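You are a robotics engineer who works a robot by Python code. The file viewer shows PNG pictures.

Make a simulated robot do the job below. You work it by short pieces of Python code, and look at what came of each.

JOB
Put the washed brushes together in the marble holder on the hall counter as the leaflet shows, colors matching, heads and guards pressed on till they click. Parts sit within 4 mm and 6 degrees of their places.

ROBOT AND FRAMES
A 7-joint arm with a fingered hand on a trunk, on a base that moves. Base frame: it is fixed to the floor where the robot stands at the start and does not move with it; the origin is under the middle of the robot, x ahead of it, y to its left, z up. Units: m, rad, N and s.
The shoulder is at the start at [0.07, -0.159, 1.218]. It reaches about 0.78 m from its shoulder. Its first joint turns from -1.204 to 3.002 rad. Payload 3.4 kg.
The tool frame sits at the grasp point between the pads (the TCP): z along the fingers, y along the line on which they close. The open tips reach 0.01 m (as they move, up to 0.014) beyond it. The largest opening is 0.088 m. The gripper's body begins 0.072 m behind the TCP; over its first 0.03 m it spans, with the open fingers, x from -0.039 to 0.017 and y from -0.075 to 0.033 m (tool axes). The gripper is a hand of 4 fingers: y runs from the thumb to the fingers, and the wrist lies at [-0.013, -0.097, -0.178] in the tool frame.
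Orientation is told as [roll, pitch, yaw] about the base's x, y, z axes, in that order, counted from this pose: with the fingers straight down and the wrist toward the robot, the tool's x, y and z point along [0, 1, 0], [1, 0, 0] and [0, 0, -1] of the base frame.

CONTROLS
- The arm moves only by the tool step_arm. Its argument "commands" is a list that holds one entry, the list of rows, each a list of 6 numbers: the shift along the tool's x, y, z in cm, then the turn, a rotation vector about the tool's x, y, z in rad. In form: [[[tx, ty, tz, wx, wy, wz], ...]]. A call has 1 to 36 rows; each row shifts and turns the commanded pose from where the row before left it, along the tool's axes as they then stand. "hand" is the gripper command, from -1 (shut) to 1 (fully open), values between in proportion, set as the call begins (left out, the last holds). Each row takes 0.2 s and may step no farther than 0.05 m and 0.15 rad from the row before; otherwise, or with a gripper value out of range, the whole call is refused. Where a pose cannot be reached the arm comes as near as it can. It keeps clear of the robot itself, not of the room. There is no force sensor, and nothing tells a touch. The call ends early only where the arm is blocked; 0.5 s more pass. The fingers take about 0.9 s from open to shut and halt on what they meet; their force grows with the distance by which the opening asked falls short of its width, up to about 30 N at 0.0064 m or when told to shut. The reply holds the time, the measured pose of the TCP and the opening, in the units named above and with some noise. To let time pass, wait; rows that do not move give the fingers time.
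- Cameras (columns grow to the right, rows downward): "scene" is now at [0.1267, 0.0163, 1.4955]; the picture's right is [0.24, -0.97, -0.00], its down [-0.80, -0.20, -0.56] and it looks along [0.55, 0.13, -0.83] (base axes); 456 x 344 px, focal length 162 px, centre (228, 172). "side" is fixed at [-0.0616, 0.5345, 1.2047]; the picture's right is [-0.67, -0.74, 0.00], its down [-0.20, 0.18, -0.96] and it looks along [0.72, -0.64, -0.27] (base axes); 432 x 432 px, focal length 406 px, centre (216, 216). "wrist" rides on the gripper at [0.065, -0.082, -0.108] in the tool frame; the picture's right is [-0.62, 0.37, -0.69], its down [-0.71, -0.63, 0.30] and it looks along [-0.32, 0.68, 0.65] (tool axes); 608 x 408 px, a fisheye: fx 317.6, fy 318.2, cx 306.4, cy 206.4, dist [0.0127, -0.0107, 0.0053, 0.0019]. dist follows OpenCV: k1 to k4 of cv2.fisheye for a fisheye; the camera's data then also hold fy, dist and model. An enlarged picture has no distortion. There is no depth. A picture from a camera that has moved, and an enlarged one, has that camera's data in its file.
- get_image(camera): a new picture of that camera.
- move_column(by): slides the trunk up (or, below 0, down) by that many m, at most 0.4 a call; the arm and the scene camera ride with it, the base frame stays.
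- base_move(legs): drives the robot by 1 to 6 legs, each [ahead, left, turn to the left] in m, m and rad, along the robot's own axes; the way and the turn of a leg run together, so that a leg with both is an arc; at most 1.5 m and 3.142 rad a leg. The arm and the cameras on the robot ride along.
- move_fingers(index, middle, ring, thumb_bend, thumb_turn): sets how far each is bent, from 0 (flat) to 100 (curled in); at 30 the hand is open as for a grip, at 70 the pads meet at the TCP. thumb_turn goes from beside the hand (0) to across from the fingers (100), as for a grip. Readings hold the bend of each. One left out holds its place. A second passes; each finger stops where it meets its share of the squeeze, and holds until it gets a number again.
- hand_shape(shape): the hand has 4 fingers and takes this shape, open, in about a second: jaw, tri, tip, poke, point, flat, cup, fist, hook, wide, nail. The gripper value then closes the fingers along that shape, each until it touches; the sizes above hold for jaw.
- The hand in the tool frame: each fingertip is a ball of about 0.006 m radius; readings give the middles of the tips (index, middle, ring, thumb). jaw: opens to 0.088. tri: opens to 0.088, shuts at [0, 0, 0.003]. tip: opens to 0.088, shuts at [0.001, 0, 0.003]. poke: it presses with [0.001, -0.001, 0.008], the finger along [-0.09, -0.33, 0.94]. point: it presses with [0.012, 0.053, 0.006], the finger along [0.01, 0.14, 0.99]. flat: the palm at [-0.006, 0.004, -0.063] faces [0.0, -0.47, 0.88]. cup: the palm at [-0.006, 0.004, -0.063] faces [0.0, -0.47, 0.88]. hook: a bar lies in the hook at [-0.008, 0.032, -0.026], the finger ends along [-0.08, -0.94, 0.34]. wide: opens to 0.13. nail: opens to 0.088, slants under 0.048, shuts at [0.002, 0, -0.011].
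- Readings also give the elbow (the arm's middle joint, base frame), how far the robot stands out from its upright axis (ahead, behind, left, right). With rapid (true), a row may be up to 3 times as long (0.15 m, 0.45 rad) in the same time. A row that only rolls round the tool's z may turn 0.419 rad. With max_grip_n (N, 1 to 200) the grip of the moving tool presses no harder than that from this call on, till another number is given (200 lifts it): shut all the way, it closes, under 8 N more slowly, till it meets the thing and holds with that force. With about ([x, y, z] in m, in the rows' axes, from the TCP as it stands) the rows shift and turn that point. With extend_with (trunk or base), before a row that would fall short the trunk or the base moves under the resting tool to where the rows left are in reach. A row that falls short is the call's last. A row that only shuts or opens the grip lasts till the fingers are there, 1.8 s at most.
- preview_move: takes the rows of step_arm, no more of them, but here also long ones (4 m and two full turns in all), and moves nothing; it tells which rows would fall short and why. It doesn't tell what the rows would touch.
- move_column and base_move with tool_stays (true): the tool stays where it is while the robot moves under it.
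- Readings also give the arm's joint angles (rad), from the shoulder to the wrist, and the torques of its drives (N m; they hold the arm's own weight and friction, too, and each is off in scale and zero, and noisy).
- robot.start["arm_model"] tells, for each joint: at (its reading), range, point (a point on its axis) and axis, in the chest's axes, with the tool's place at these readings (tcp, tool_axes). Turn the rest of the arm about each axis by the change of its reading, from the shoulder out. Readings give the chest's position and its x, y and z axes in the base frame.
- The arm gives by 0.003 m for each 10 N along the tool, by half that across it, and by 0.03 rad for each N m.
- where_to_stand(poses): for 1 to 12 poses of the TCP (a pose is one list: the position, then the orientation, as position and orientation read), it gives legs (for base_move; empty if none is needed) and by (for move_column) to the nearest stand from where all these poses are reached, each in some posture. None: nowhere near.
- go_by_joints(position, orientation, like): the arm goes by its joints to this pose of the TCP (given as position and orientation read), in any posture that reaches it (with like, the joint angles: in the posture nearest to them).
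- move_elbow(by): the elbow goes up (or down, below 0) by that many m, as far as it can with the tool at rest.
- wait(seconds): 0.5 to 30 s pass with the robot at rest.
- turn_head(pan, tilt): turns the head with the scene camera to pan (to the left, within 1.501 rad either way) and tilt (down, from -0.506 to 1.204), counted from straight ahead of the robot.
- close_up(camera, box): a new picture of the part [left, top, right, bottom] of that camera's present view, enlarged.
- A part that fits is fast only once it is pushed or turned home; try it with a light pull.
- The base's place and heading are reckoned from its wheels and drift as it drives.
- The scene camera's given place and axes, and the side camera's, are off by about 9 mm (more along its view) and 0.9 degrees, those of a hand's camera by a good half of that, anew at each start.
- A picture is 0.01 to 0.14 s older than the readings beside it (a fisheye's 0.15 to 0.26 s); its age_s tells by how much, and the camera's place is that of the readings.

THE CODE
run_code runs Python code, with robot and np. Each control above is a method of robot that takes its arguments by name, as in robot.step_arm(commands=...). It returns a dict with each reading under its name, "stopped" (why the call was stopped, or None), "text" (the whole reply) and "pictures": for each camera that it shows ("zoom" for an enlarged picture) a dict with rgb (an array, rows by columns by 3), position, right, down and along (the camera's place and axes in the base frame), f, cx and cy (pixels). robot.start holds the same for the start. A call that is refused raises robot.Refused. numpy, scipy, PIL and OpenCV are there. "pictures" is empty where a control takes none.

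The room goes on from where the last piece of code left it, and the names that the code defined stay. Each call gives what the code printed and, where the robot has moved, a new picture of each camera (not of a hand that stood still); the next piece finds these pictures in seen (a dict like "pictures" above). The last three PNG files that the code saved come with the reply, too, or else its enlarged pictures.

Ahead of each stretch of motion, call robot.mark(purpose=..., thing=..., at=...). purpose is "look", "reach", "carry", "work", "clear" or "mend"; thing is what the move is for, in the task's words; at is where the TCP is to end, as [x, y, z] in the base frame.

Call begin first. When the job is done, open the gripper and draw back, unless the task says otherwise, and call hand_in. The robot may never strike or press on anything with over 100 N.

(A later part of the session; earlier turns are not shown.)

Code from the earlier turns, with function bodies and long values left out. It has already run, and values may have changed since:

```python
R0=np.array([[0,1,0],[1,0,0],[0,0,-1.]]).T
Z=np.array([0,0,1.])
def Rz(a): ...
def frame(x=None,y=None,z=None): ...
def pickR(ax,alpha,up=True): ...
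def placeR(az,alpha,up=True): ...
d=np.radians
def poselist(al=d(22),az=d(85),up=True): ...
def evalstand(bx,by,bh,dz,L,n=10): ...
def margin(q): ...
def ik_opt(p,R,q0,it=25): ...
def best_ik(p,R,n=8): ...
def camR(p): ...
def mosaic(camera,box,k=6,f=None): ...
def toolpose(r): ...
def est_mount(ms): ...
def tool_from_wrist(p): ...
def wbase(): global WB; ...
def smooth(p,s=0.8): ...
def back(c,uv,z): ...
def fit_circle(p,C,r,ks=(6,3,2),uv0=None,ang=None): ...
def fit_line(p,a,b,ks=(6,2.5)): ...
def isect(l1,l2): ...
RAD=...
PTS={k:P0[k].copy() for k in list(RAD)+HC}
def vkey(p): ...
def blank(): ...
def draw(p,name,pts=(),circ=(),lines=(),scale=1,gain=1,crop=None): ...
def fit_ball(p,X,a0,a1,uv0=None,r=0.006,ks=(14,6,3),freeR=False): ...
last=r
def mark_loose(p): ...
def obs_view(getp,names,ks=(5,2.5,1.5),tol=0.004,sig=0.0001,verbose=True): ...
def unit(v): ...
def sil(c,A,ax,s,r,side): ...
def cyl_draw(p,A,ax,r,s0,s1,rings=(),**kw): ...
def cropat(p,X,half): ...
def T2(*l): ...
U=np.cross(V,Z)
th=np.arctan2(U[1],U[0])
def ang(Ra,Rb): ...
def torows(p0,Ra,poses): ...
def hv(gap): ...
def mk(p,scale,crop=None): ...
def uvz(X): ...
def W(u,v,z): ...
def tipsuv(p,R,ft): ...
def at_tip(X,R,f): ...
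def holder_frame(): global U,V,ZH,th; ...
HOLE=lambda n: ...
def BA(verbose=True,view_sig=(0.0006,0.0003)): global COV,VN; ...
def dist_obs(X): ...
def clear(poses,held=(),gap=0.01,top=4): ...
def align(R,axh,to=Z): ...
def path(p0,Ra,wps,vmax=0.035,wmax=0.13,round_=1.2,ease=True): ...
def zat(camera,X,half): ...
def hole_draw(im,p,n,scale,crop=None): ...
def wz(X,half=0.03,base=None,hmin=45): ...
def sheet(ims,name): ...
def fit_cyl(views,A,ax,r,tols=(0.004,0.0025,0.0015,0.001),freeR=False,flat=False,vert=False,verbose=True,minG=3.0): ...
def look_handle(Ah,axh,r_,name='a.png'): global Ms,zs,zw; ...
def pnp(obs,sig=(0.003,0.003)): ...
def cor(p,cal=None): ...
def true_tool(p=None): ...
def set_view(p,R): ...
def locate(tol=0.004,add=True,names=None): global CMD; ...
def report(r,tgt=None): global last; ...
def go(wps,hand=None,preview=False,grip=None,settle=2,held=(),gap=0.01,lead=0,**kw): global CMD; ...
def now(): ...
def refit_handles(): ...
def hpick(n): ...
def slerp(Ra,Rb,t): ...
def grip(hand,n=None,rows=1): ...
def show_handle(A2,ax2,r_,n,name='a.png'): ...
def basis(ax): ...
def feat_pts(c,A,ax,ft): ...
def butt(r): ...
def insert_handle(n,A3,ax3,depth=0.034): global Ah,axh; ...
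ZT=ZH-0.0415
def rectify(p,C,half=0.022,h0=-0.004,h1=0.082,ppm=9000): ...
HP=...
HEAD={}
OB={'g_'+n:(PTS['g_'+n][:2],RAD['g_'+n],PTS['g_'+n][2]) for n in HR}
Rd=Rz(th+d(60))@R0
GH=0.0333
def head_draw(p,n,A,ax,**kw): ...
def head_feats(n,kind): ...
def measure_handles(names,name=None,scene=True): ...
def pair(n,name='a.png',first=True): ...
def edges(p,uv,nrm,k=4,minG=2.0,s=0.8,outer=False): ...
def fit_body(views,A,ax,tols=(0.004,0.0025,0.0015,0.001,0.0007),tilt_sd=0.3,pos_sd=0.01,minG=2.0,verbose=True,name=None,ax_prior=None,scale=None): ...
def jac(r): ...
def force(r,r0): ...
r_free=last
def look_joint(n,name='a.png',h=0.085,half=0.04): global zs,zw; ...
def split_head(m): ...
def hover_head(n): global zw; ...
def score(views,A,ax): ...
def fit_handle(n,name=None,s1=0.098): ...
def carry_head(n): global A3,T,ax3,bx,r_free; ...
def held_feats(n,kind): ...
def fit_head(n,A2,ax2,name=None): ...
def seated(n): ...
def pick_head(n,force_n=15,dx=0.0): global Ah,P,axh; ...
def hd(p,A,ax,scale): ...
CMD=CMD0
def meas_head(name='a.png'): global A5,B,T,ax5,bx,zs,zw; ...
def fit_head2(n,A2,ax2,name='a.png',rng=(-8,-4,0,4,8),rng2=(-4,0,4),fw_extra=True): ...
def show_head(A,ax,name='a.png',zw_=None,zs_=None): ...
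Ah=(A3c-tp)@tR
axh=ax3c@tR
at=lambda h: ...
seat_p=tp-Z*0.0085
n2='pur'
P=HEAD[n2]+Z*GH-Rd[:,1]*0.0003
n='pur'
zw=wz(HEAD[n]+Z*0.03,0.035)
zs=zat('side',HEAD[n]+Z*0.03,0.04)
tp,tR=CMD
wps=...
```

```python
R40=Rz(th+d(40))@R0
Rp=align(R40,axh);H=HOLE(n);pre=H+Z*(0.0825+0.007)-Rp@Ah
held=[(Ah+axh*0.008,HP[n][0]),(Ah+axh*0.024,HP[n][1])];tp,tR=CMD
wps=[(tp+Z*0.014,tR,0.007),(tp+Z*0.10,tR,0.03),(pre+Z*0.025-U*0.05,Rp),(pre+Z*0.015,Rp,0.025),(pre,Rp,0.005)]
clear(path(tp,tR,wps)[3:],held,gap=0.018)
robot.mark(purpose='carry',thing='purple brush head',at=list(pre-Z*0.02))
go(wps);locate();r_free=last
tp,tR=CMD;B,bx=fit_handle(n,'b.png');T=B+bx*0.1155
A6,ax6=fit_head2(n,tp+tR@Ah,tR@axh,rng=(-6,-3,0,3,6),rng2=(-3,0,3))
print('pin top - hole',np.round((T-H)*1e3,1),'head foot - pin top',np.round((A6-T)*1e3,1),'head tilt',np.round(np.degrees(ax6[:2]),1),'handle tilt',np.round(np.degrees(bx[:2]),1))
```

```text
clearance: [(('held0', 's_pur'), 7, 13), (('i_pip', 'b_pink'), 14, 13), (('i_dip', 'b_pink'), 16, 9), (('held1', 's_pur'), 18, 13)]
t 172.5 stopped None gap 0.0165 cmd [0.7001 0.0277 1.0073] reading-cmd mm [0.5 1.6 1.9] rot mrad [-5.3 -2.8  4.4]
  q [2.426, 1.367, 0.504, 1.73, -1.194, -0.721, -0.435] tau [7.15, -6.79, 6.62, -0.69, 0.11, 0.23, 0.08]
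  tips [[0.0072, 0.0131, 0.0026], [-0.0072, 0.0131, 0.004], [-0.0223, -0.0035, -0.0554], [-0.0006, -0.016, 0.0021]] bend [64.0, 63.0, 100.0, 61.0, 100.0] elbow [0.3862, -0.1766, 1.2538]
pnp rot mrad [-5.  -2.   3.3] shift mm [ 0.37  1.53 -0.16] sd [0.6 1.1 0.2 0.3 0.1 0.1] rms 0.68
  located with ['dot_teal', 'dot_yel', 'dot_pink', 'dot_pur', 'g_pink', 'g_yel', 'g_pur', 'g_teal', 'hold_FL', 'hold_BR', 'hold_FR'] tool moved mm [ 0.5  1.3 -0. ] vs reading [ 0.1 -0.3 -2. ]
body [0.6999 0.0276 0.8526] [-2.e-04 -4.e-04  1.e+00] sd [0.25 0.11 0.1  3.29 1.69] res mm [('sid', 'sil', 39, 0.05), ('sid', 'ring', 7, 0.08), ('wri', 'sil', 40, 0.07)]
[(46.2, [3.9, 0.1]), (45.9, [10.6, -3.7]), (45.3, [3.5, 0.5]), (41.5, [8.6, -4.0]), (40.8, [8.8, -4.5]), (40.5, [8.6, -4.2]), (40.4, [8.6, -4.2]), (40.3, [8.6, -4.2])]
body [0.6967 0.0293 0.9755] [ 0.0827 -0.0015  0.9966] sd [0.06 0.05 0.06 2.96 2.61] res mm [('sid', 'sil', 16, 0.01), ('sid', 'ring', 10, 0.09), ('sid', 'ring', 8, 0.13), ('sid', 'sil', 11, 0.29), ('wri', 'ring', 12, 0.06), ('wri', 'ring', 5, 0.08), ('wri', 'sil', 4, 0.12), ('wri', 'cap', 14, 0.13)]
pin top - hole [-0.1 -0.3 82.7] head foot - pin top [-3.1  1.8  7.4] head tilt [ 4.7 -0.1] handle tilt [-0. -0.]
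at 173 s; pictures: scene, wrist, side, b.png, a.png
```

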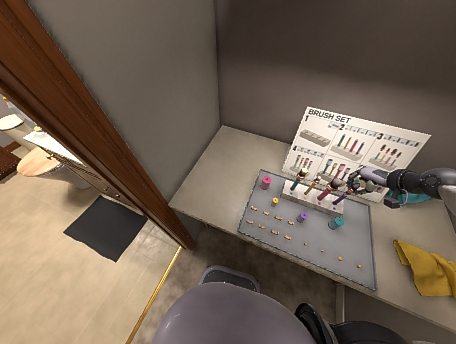

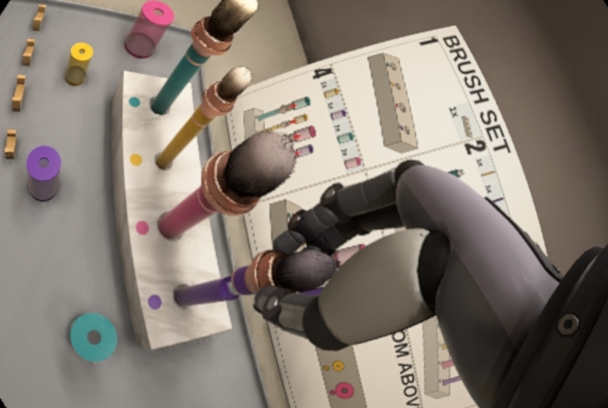

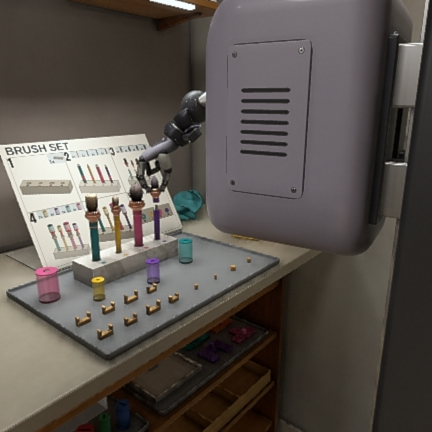

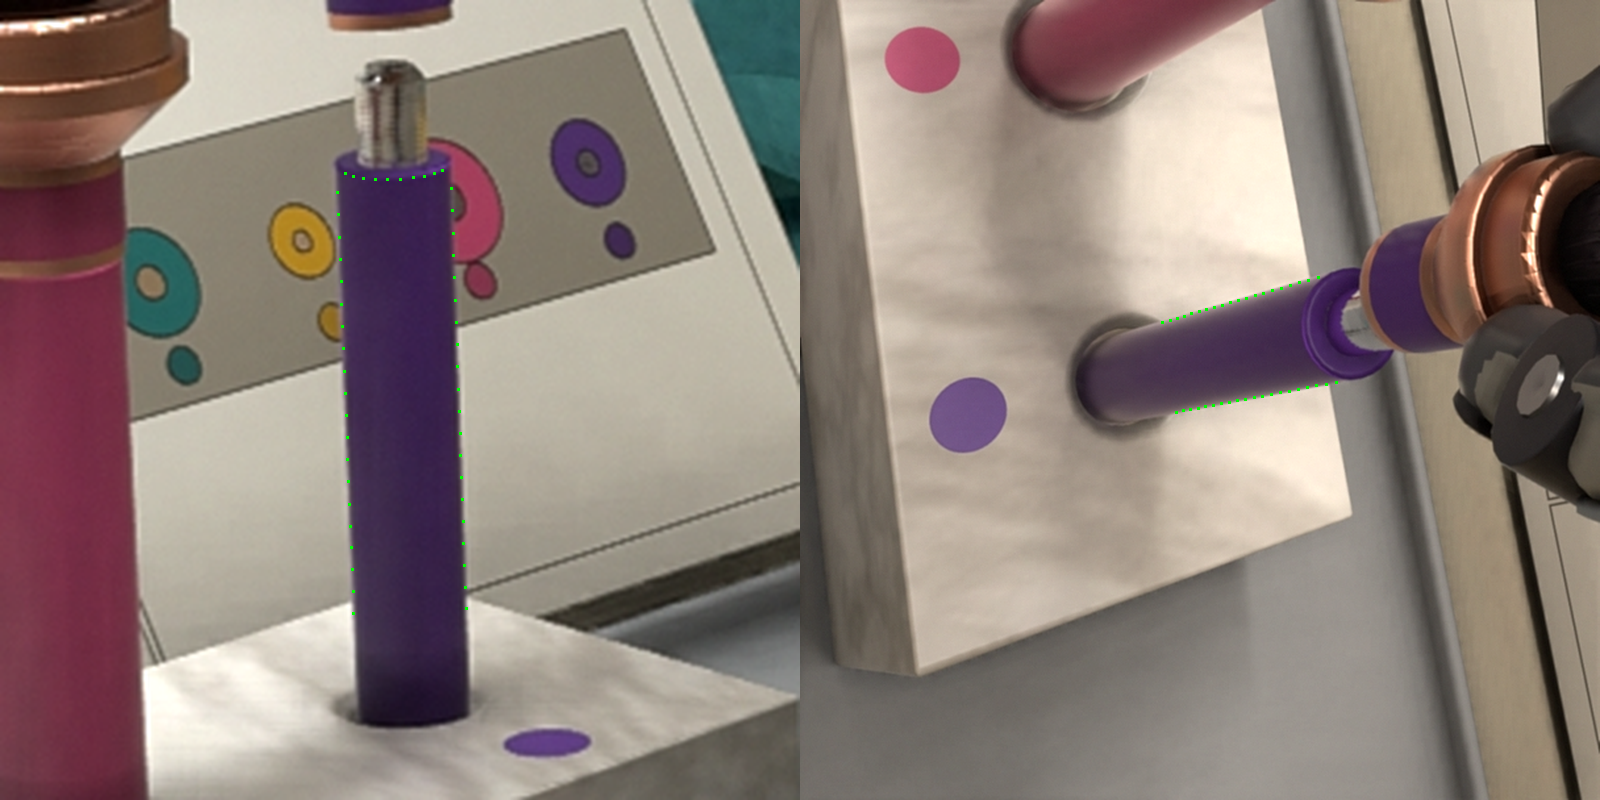

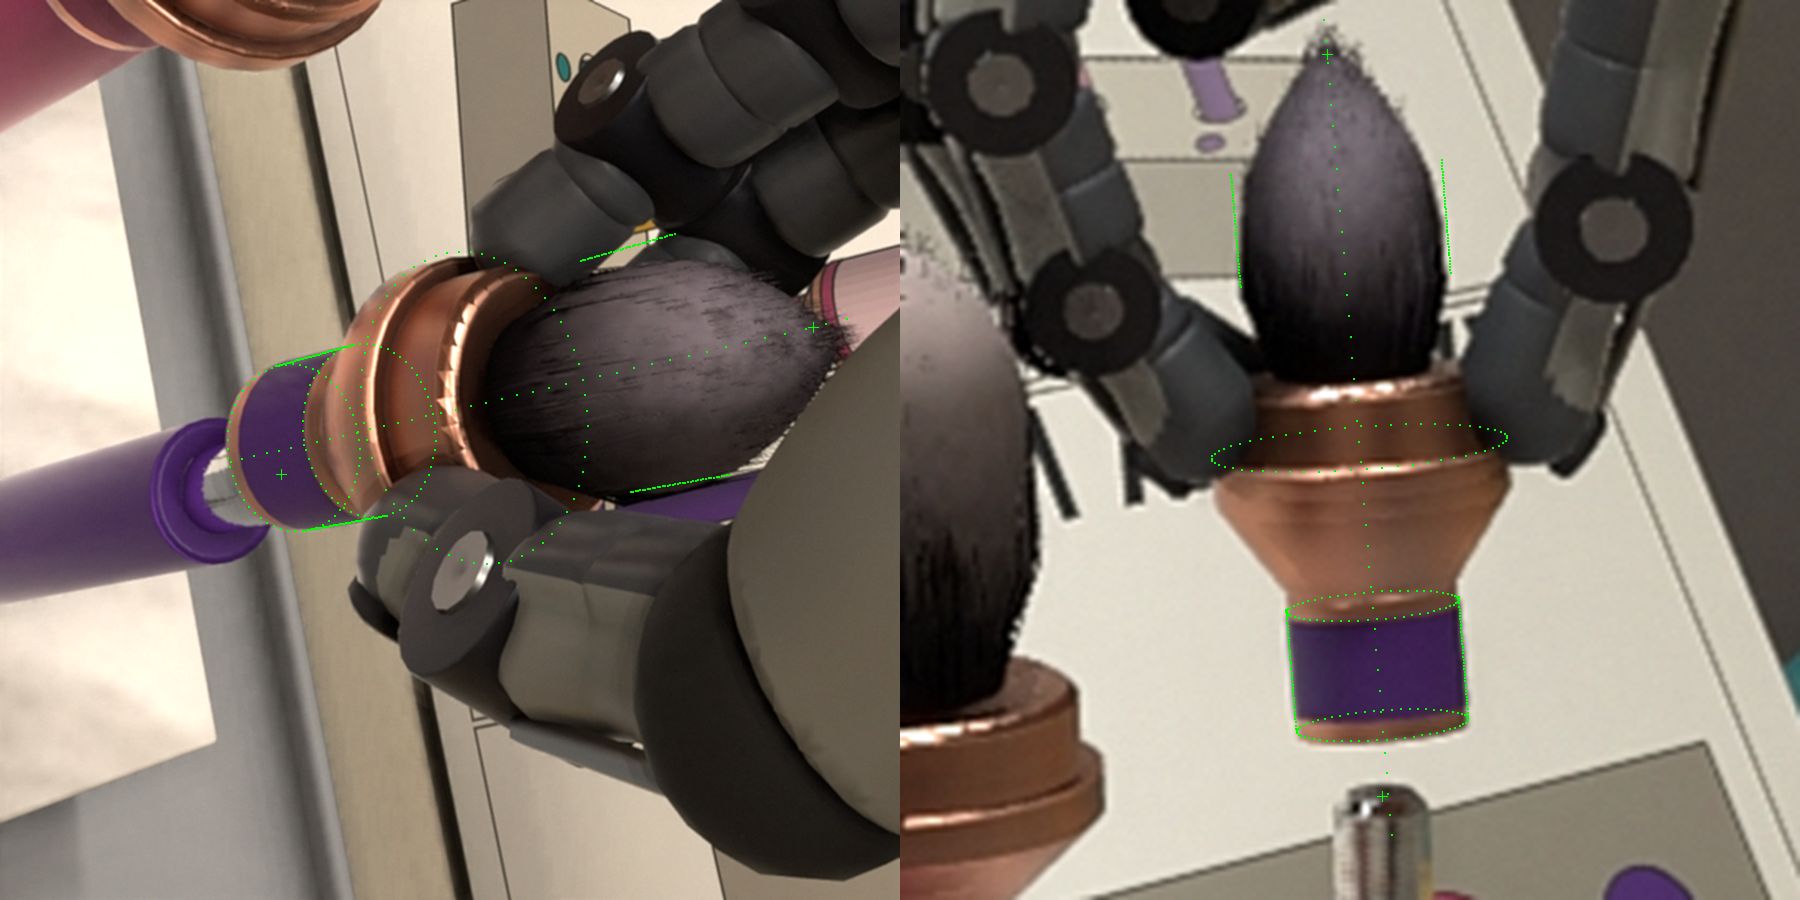

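```python
ax3c=unit(np.array([np.tan(d(5.3)),np.tan(d(-0.6)),1]));A3c=A6+ax6*0.006-ax3c*0.006
tp,tR=CMD;Ah=(A3c-tp)@tR;axh=ax3c@tR;up=unit(bx+Z);Rp=align(tR,axh,up)
at=lambda h:T+up*h-Rp@Ah
clear([(at(h),Rp) for h in (0.006,0,-0.0125)],gap=0.034)
robot.mark(purpose='work',thing='purple brush head',at=list(at(-0.017)))
go([(at(.004),Rp,.003),(at(.0012),Rp,.002)],wmax=0.04,round_=0.4)
def remeasure():
    global B,bx,T,A6,ax6
    locate(add=False);tpl,tRl=CMD;B,bx=fit_handle(n,'b.png');T=B+bx*0.1155
    A4=tpl+tRl@Ah;ax4=tRl@axh;print('pred',np.round((A4-T)*1e3,1),np.degrees(ax4[:2]))
    A6,ax6=fit_head2(n,A4,ax4,rng=(-2,0,2),rng2=(-2,0,2));print('foot-pin',np.round((A6-T)*1e3,1),np.degrees(ax6[:2]))
remeasure()
```

```text
clearance: [(('i_pip', 'b_pink'), 11, 2), (('i_dip', 's_pink'), 12, 2), (('i_tip', 's_pink'), 15, 2), (('i_dip', 'b_pink'), 15, 2)]
t 174.2 stopped None gap 0.0165 cmd [0.7009 0.0276 1.0013] reading-cmd mm [-0.1 -1.3  0.6] rot mrad [-1.9  6.5  0.4]
  q [2.461, 1.433, 0.469, 1.794, -1.337, -0.658, -0.389] tau [5.77, -8.06, 6.81, -0.79, 0.2, 0.41, 0.02]
  tips [[0.0072, 0.0131, 0.0026], [-0.0072, 0.0131, 0.004], [-0.0223, -0.0035, -0.0554], [-0.0006, -0.016, 0.0021]] bend [64.0, 63.0, 100.0, 61.0, 100.0] elbow [0.3763, -0.1849, 1.2429]
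pnp rot mrad [-0.4  3.7 -0.8] shift mm [-0.99 -0.5   0.41] sd [0.9 1.2 0.3 0.3 0.2 0.2] rms 0.66
  located with ['dot_teal', 'dot_yel', 'dot_pink', 'dot_pur', 'g_yel', 'g_pur', 'g_teal', 'hold_FL', 'hold_BR', 'hold_FR'] tool moved mm [-1.4 -0.6 -0. ] vs reading [-1.3  0.7 -0.6]
body [0.6998 0.0275 0.8538] [1.3e-03 3.0e-04 1.0e+00] sd [0.25 0.12 0.1  3.33 1.92] res mm [('sid', 'sil', 40, 0.05), ('sid', 'ring', 9, 0.18), ('wri', 'sil', 40, 0.07)]
pred [-1.6 -0.6 -0. ] [0.20963581 0.01015556]
[(45.9, [0.1, 0.4]), (45.9, [0.1, 0.3]), (45.9, [0.1, 0.3]), (45.8, [0.1, 0.4]), (45.7, [5.8, -3.1]), (45.6, [-0.2, 0.2]), (45.2, [6.1, -3.3]), (43.2, [-1.6, -1.2])]
body [0.699  0.0271 0.9684] [0.0041 0.0053 1.    ] sd [0.06 0.05 0.06 2.91 2.6 ] res mm [('sid', 'sil', 16, 0.04), ('sid', 'ring', 10, 0.23), ('sid', 'ring', 9, 0.15), ('sid', 'sil', 10, 0.2), ('wri', 'ring', 12, 0.07), ('wri', 'ring', 7, 0.11), ('wri', 'sil', 4, 0.06), ('wri', 'cap', 13, 0.1)]
foot-pin [-1.  -0.5 -0.9] [0.23536079 0.3017918 ]
at 174 s; pictures: scene, wrist, side, b.png, a.png
```

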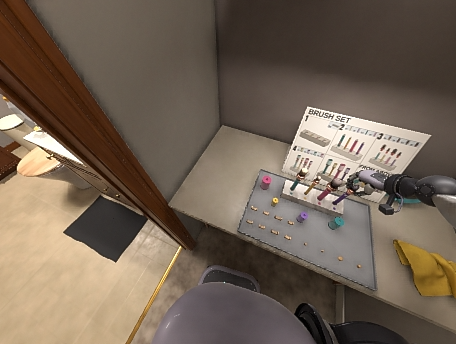

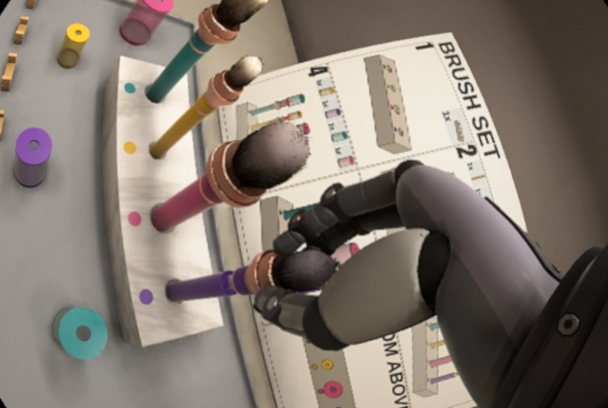

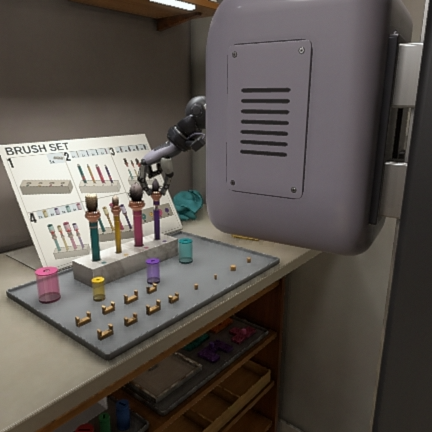

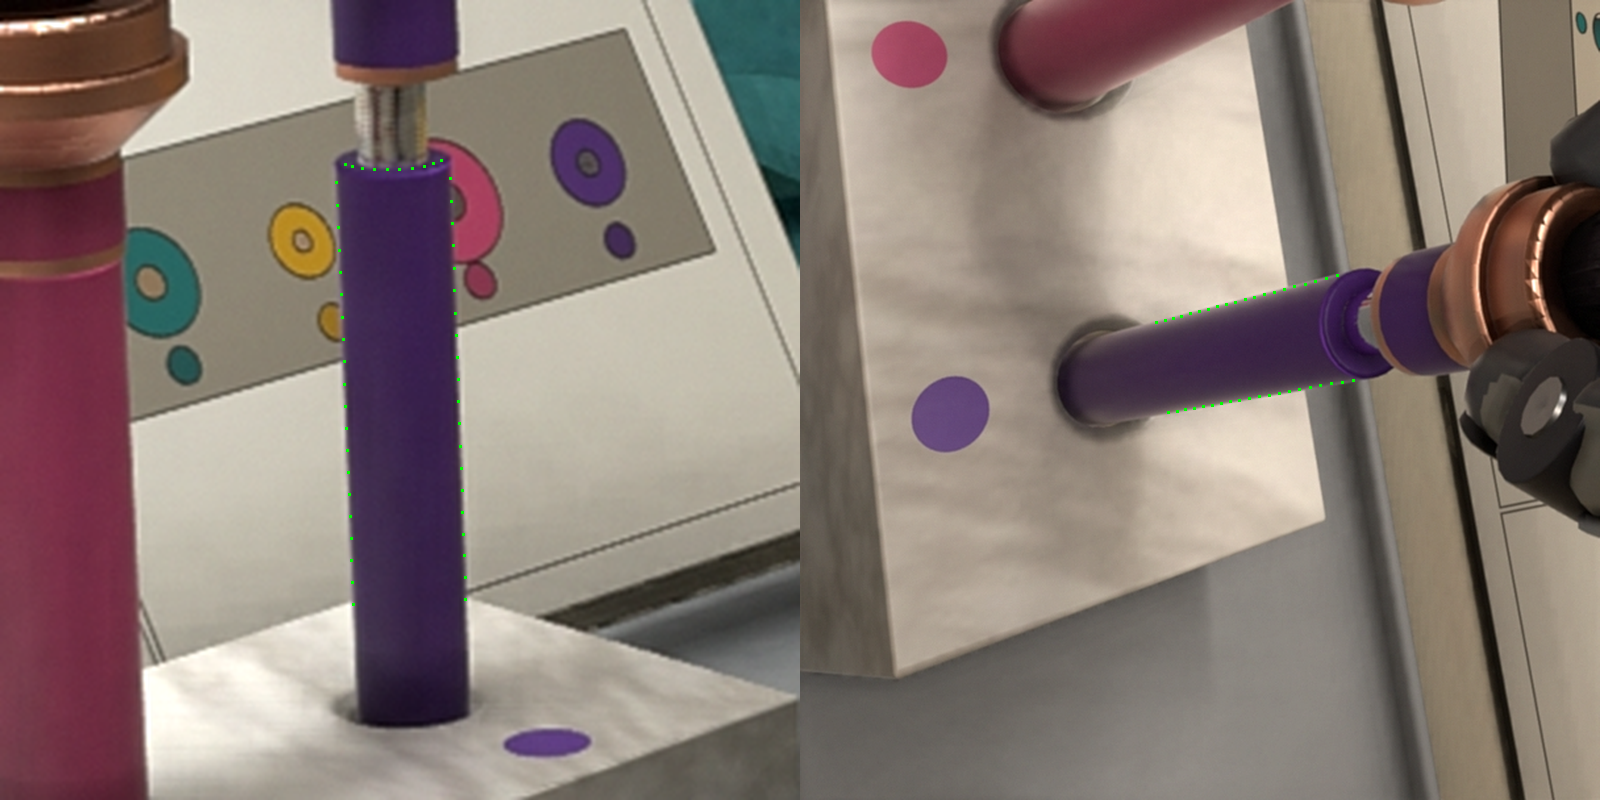

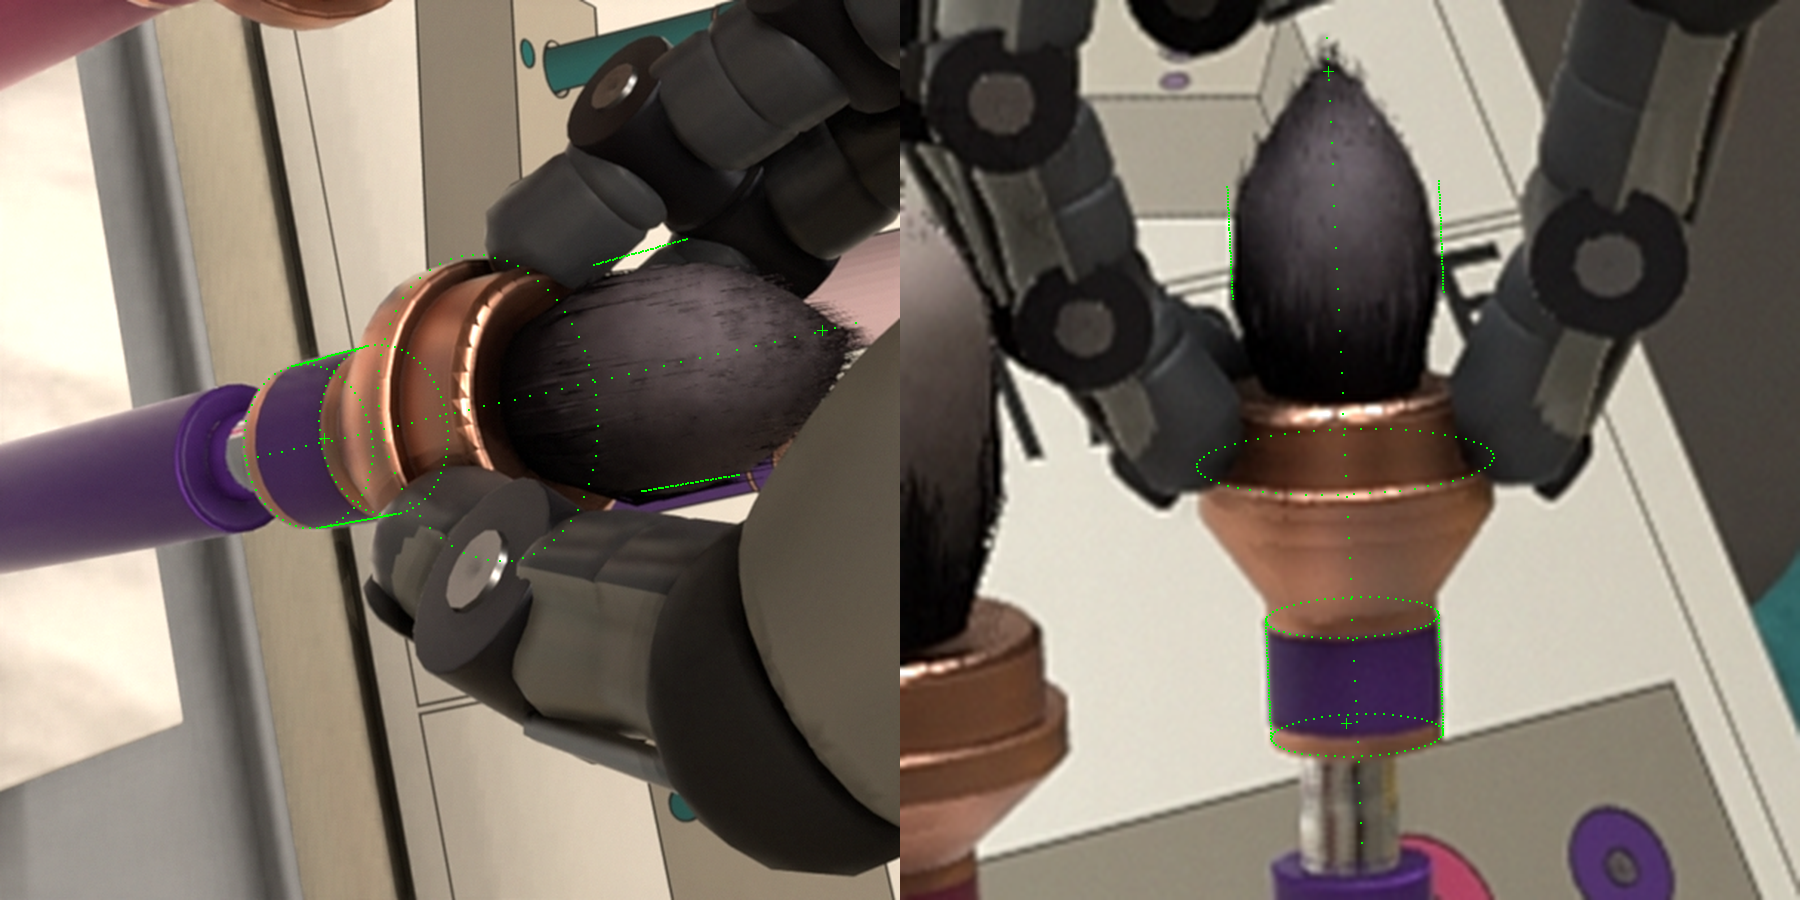

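```python
tp,tR=CMD;sh=np.array([0.0009,0.0005,0]);seat_p=tp+sh-Z*0.0128
go([(tp+sh,tR,0.001),(tp+sh-Z*0.003,tR,0.0015),(tp+sh-Z*0.008,tR,0.002)],round_=0.2,ease=False)
force(last,r_free);look_joint(n)
```

```text
t 175.9 stopped None gap 0.0160 cmd [0.7004 0.0274 0.9933] reading-cmd mm [0.6 0.7 1.8] rot mrad [-1.4  2.4  0.3]
  q [2.438, 1.415, 0.466, 1.785, -1.323, -0.627, -0.396] tau [4.26, -7.31, 5.15, -0.76, 0.08, 0.05, -0.03]
  tips [[0.0077, 0.0136, 0.0029], [-0.0081, 0.0125, 0.0033], [-0.0223, -0.0035, -0.0554], [0.0019, -0.0138, 0.0026]] bend [64.0, 64.0, 100.0, 61.0, 100.0] elbow [0.3836, -0.1813, 1.2448]
  force on hand (N) [-1.7 -1.3  5.6]
at 176 s; pictures: scene, wrist, side, a.png
```

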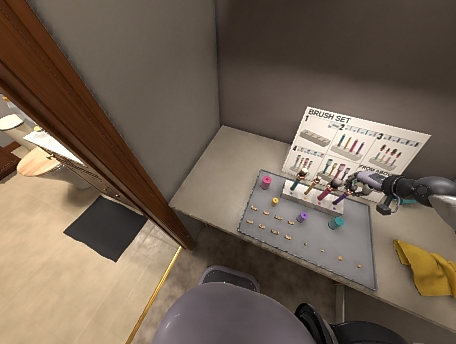

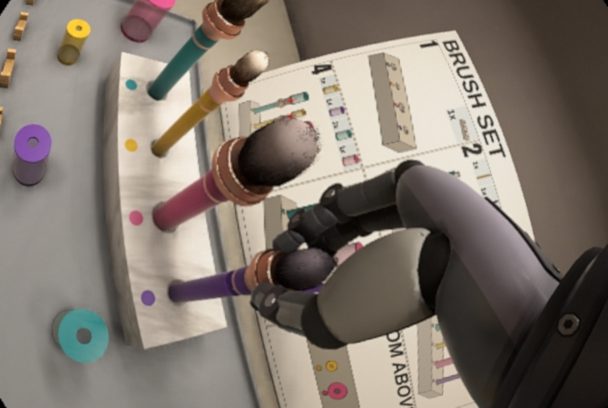

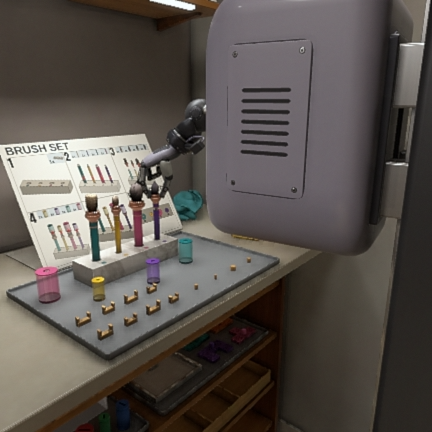

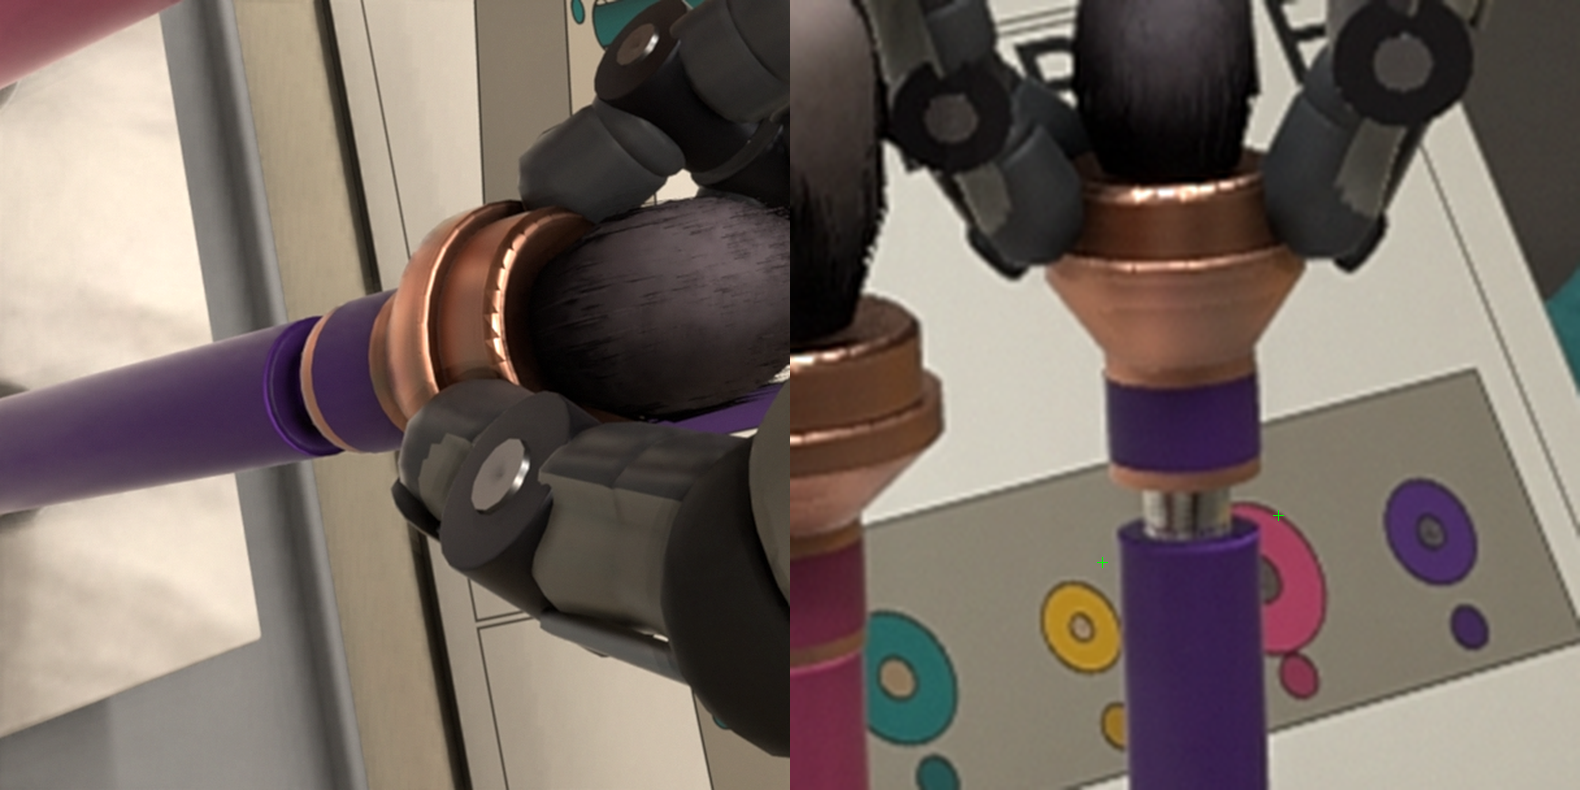

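```python
go([(seat_p-Z*0.006,tR,0.002)],vmax=0.002,ease=False)
force(last,r_free);look_joint(n)
```

```text
t 177.6 stopped None gap 0.0159 cmd [0.7004 0.0274 0.9825] reading-cmd mm [-1.1  1.5  7.2] rot mrad [ 2.3 -6.  -0.5]
  q [2.417, 1.41, 0.459, 1.782, -1.316, -0.593, -0.408] tau [2.03, -5.88, 2.67, -0.54, -0.08, -0.71, -0.05]
  tips [[0.0076, 0.0117, 0.0027], [-0.0079, 0.0129, 0.0031], [-0.0223, -0.0035, -0.0554], [0.0011, -0.0153, 0.0021]] bend [64.0, 64.0, 100.0, 61.0, 100.0] elbow [0.3794, -0.1819, 1.2423]
  force on hand (N) [-0.7 -0.5 10.9]
at 178 s; pictures: scene, wrist, side, a.png
```

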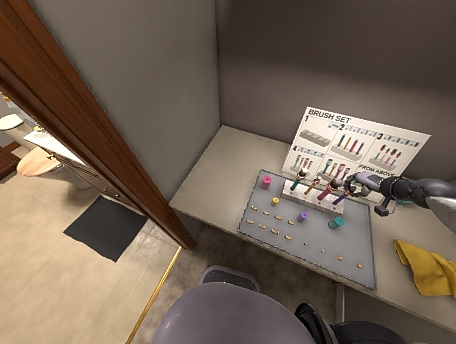

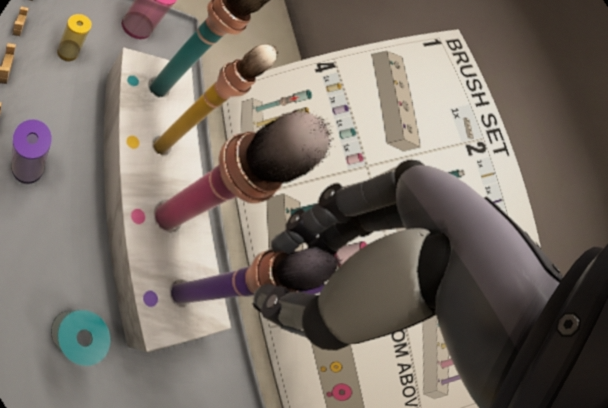

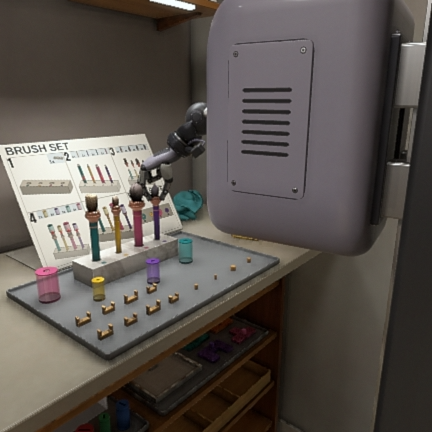

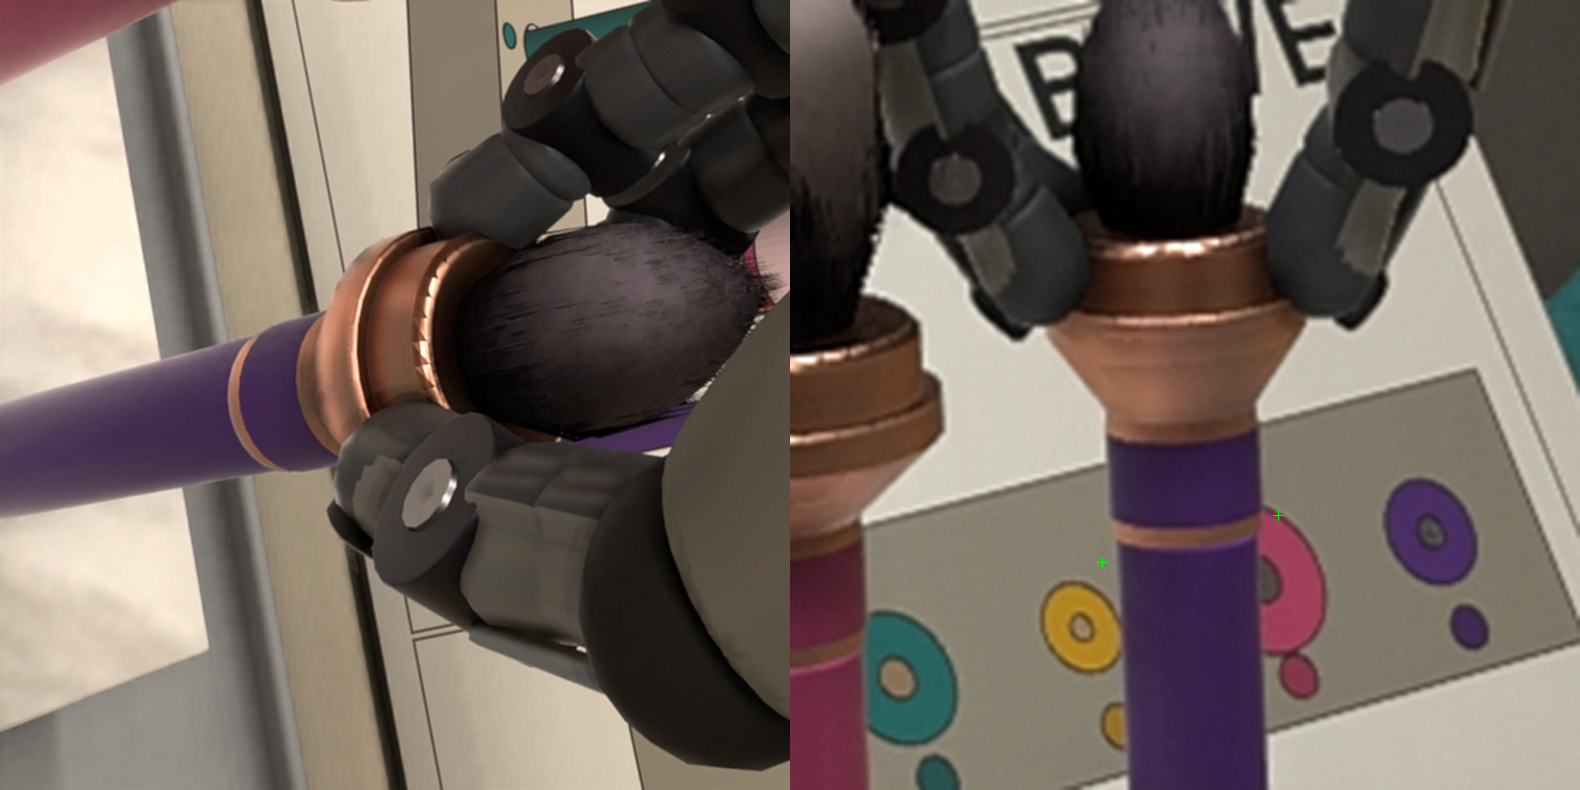

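```python
robot.mark(purpose='work',thing='purple brush head',at=list(seat_p+Z*0.004))
go([(seat_p+Z*0.004,tR,0.004)])
force(last,r_free);look_joint(n)
ims=[]
for k in ['g_teal','g_pur','g_yel','g_pink']:
    z=zat('side',PTS[k]-Z*0.024,0.04);ims.append(draw(z,None,gain=1.3,scale=470/z['rgb'].shape[0]))
sheet(ims,'b.png')
print({k:np.round(PTS[k],4) for k in PTS if k.startswith('g_')},{k:RAD[k] for k in RAD if k.startswith('g_')})
```

```text
t 179.1 stopped None gap 0.0167 cmd [0.7004 0.0274 0.9925] reading-cmd mm [ 0.9 -0.7  0.8] rot mrad [ 0.4  1.5 -0.2]
  q [2.436, 1.417, 0.461, 1.785, -1.321, -0.62, -0.403] tau [6.77, -7.19, 6.96, -0.81, 0.15, 0.39, 0.02]
  tips [[0.0062, 0.0125, 0.0028], [-0.0079, 0.0129, 0.0031], [-0.0223, -0.0035, -0.0554], [0.0, -0.016, 0.0027]] bend [64.0, 64.0, 100.0, 61.0, 100.0] elbow [0.3818, -0.1808, 1.243]
  force on hand (N) [-0.9 -0.5  0.2]
{'g_pink': array([0.651 , 0.303 , 0.9003]), 'g_yel': array([0.5897, 0.234 , 0.8824]), 'g_pur': array([0.5847, 0.1171, 0.8895]), 'g_teal': array([6.271e-01, 4.000e-04, 8.945e-01])} {'g_pink': 0.0187, 'g_yel': 0.0109, 'g_pur': 0.0133, 'g_teal': 0.0157}
at 179 s; pictures: scene, wrist, side, a.png, b.png
```

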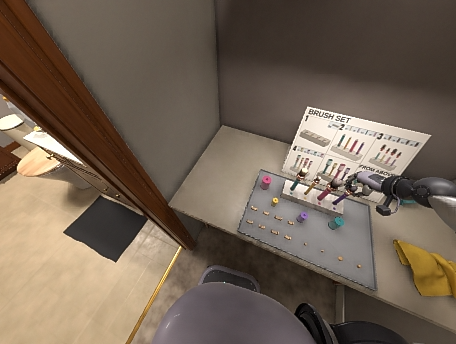

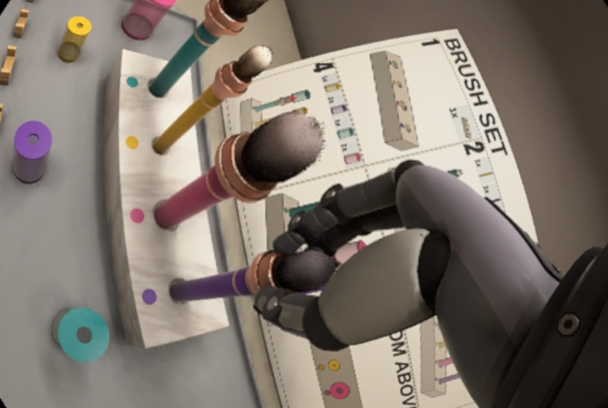

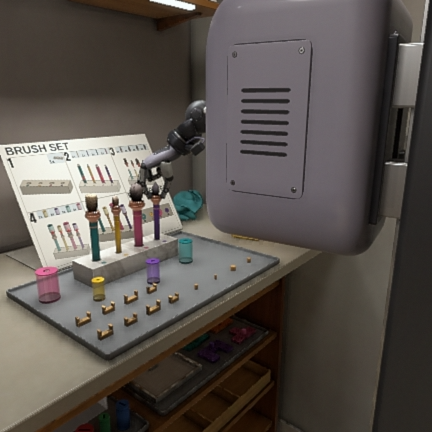

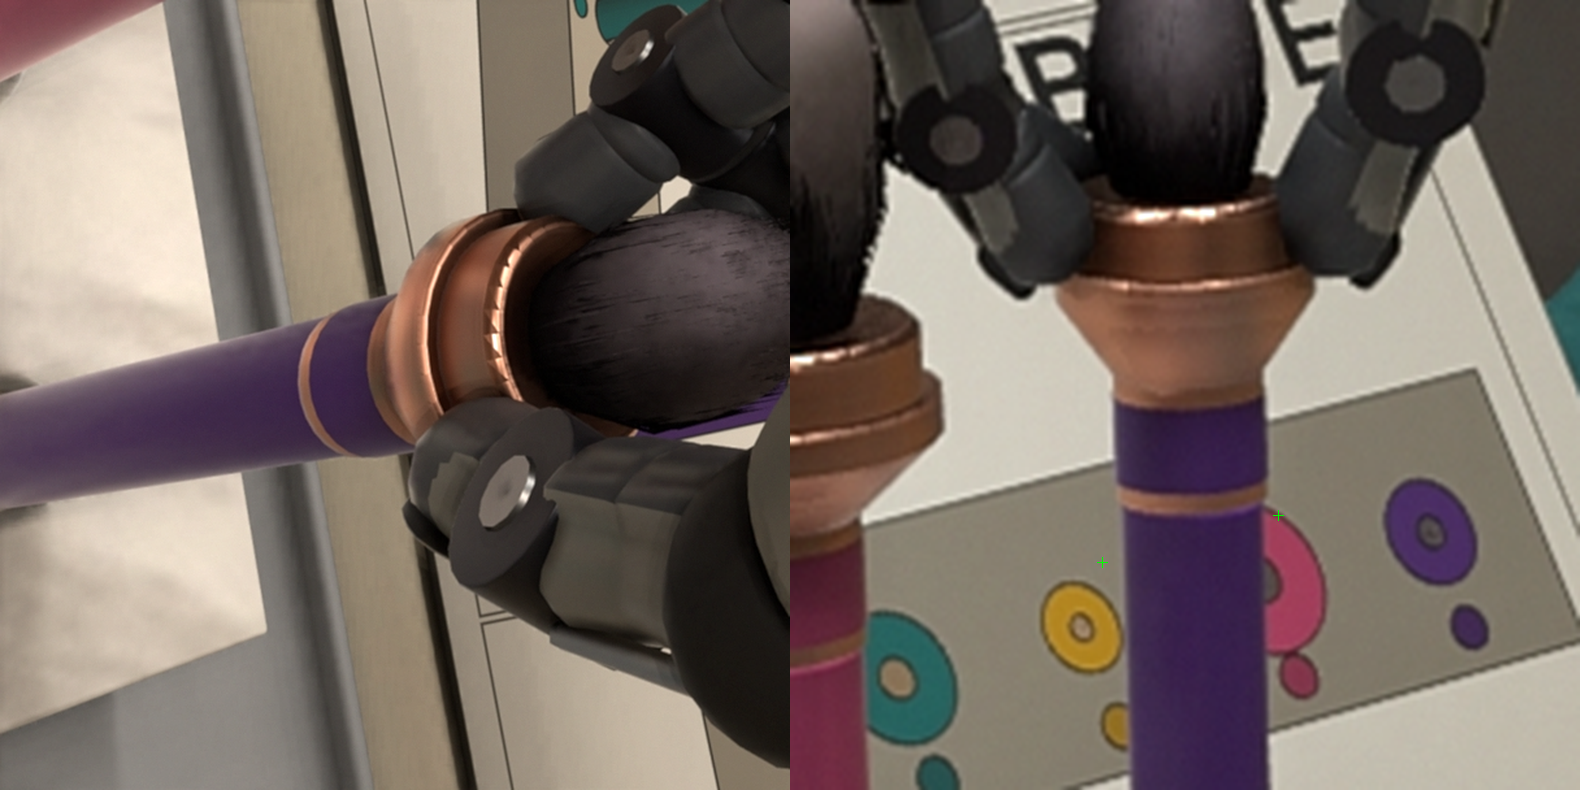

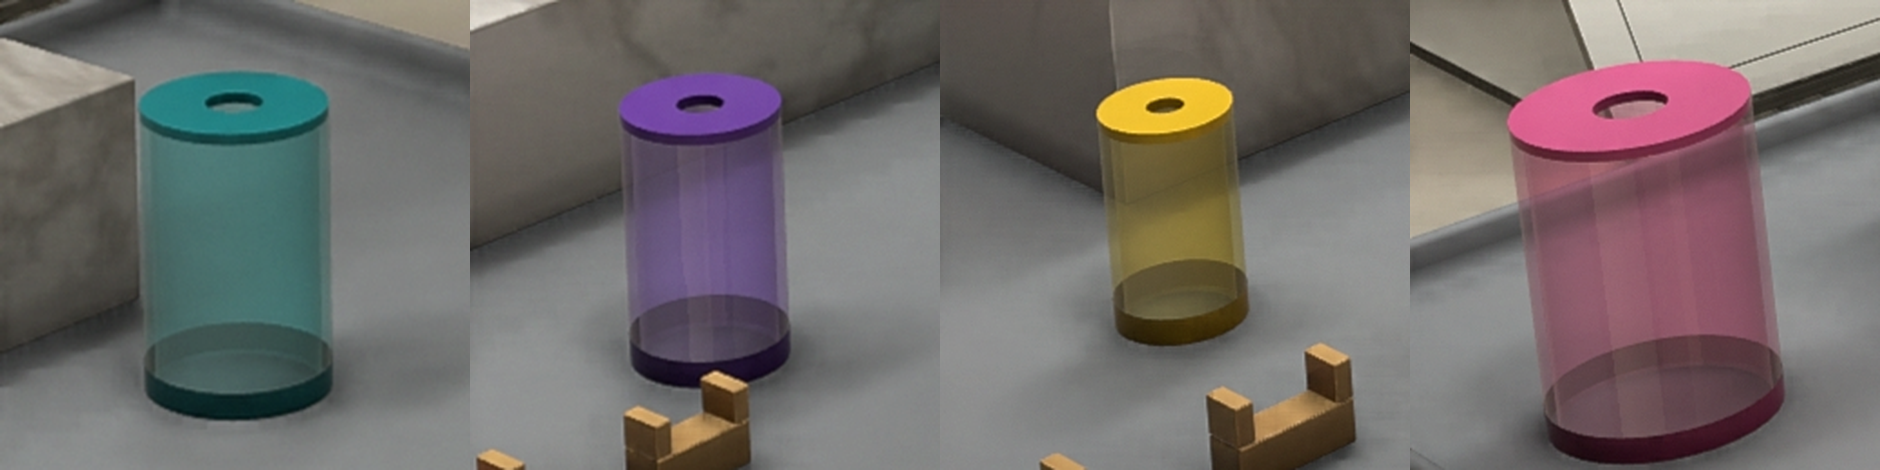

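```python
seated('pur')
GR={'teal':0.0157,'pur':0.0133,'yel':0.0109,'pink':0.0187}
GHT={k:PTS['g_'+k][2]-ZT for k in GR};print(GHT)
GD=0.006 # TCP below lid
RY=lambda y:Rz(th+d(y))@R0
tp,tR=CMD
for k in ['yel','pur','teal','pink']:
    Pg=PTS['g_'+k]-Z*GD;Hh=HOLE(k)+Z*(0.095+GHT[k]-GD)
    for yaw in (75,60,45,30):
        R_=RY(yaw)
        ob=OB.pop('g_'+k)
        print(k,yaw,end=' pick ');clear([(Pg,R_),(Pg+Z*0.02,R_)],gap=2*GR[k]+0.016,top=2)
        OB['g_'+k]=ob
        o1,o2=OB.pop('s_'+k),OB.pop('b_'+k)
        print('       place ',end='');clear([(Hh,R_)],gap=2*GR[k]+0.012,top=2)
        OB['s_'+k],OB['b_'+k]=o1,o2
        poses=[(tp+Z*0.07,tR),(Pg+Z*0.16,R_),(Pg,R_),(Pg+Z*0.16,R_),(Hh+Z*0.055,R_),(Hh-Z*0.008,R_)]
        print('       ',robot.preview_move(commands=[torows(tp,tR,poses)])['text'].split('\nfingertips')[0][:200])
    OB['G_'+k]=(HOLE(k)[:2],GR[k],ZH+0.095+GHT[k])
for k in GR: OB.pop('G_'+k)
```

```text
{'teal': np.float64(0.050652981834582333), 'pur': np.float64(0.04556258310771388), 'yel': np.float64(0.03851273169915048), 'pink': np.float64(0.05641664268275193)}
yel 75 pick clearance: [(('i_tip', 'tray'), 24, 0), (('m_tip', 'tray'), 24, 0)]
       place clearance: [(('i_dip', 'b_teal'), 7, 0), (('t_ip', 'b_pink'), 8, 0)]
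        every row is in reach
yel 60 pick clearance: [(('i_tip', 'tray'), 24, 0), (('m_tip', 'tray'), 24, 0)]
       place clearance: [(('i_dip', 'b_teal'), 9, 0), (('i_pip', 'b_teal'), 13, 0)]
        every row is in reach
yel 45 pick clearance: [(('i_tip', 'tray'), 24, 0), (('m_tip', 'tray'), 24, 0)]
       place clearance: [(('i_dip', 'b_teal'), 14, 0), (('i_pip', 'b_teal'), 17, 0)]
        every row is in reach
yel 30 pick clearance: [(('r_pip', 'holder'), 22, 0), (('i_tip', 'tray'), 24, 0)]
       place clearance: [(('i_dip', 'b_teal'), 22, 0), (('i_pip', 'b_teal'), 24, 0)]
        every row is in reach
pur 75 pick clearance: [(('i_tip', 'tray'), 31, 0), (('m_tip', 'tray'), 31, 0)]
       place clearance: [(('i_dip', 'b_pink'), 3, 0), (('i_tip', 'b_pink'), 10, 0)]
        every row is in reach
pur 60 pick clearance: [(('i_tip', 'tray'), 31, 0), (('m_tip', 'tray'), 31, 0)]
       place clearance: [(('i_dip', 'b_pink'), 6, 0), (('i_tip', 'b_pink'), 11, 0)]
        every row is in reach
pur 45 pick clearance: [(('m_dip', 'holder'), 29, 0), (('i_tip', 'tray'), 31, 0)]
       place clearance: [(('i_dip', 'b_pink'), 12, 0), (('i_tip', 'b_pink'), 16, 0)]
        every row is in reach
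pur 30 pick clearance: [(('m_dip', 'holder'), 26, 0), (('m_pip', 'holder'), 30, 0)]
       place clearance: [(('i_dip', 'b_pink'), 20, 0), (('i_tip', 'b_pink'), 22, 0)]
        every row is in reach
teal 75 pick clearance: [(('m_dip', 'holder'), 19, 0), (('r_mcp', 'G_pur'), 19, 0)]
       place clearance: [(('t_tip', 'G_yel'), 13, 0), (('t_ip', 'G_yel'), 19, 0)]
        every row is in reach
teal 60 pick clearance: [(('m_dip', 'holder'), 12, 0), (('m_tip', 'holder'), 14, 0)]
       place clearance: [(('t_tip', 'G_yel'), 17, 0), (('t_ip', 'G_yel'), 23, 0)]
        every row is in reach
teal 45 pick clearance: [(('m_dip', 'holder'), 8, 0), (('m_tip', 'holder'), 9, 0)]
       place clearance: [(('t_tip', 'G_yel'), 24, 0), (('t_ip', 'G_yel'), 29, 0)]
        every row is in reach
teal 30 pick clearance: [(('m_tip', 'holder'), 5, 0), (('m_dip', 'holder'), 6, 0)]
       place clearance: [(('t_tip', 'G_yel'), 31, 0), (('t_ip', 'G_yel'), 35, 0)]
        every row is in reach
pink 75 pick clearance: [(('flange', 'G_teal'), -5, 0), (('wrist', 'G_teal'), -3, 0)]
       place clearance: [(('t_tip', 'G_pur'), 8, 0), (('i_tip', 'G_yel'), 10, 0)]
        every row is in reach
pink 60 pick clearance: [(('flange', 'G_teal'), 4, 0), (('flange', 'b_teal'), 8, 0)]
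       place clearance: [(('i_tip', 'G_yel'), 13, 0), (('t_tip', 'G_pur'), 13, 0)]
        every row is in reach
pink 45 pick clearance: [(('flange', 'G_teal'), 18, 0), (('flange', 'b_teal'), 22, 0)]
       place clearance: [(('i_tip', 'G_yel'), 19, 0), (('t_tip', 'G_pur'), 21, 0)]
        every row is in reach
pink 30 pick clearance: [(('flange', 'G_teal'), 34, 0), (('flange', 'b_teal'), 38, 0)]
       place clearance: [(('i_tip', 'G_yel'), 26, 0), (('t_tip', 'G_pur'), 28, 0)]
        every row is in reach
at 179 s; pictures: scene, wrist, side
```

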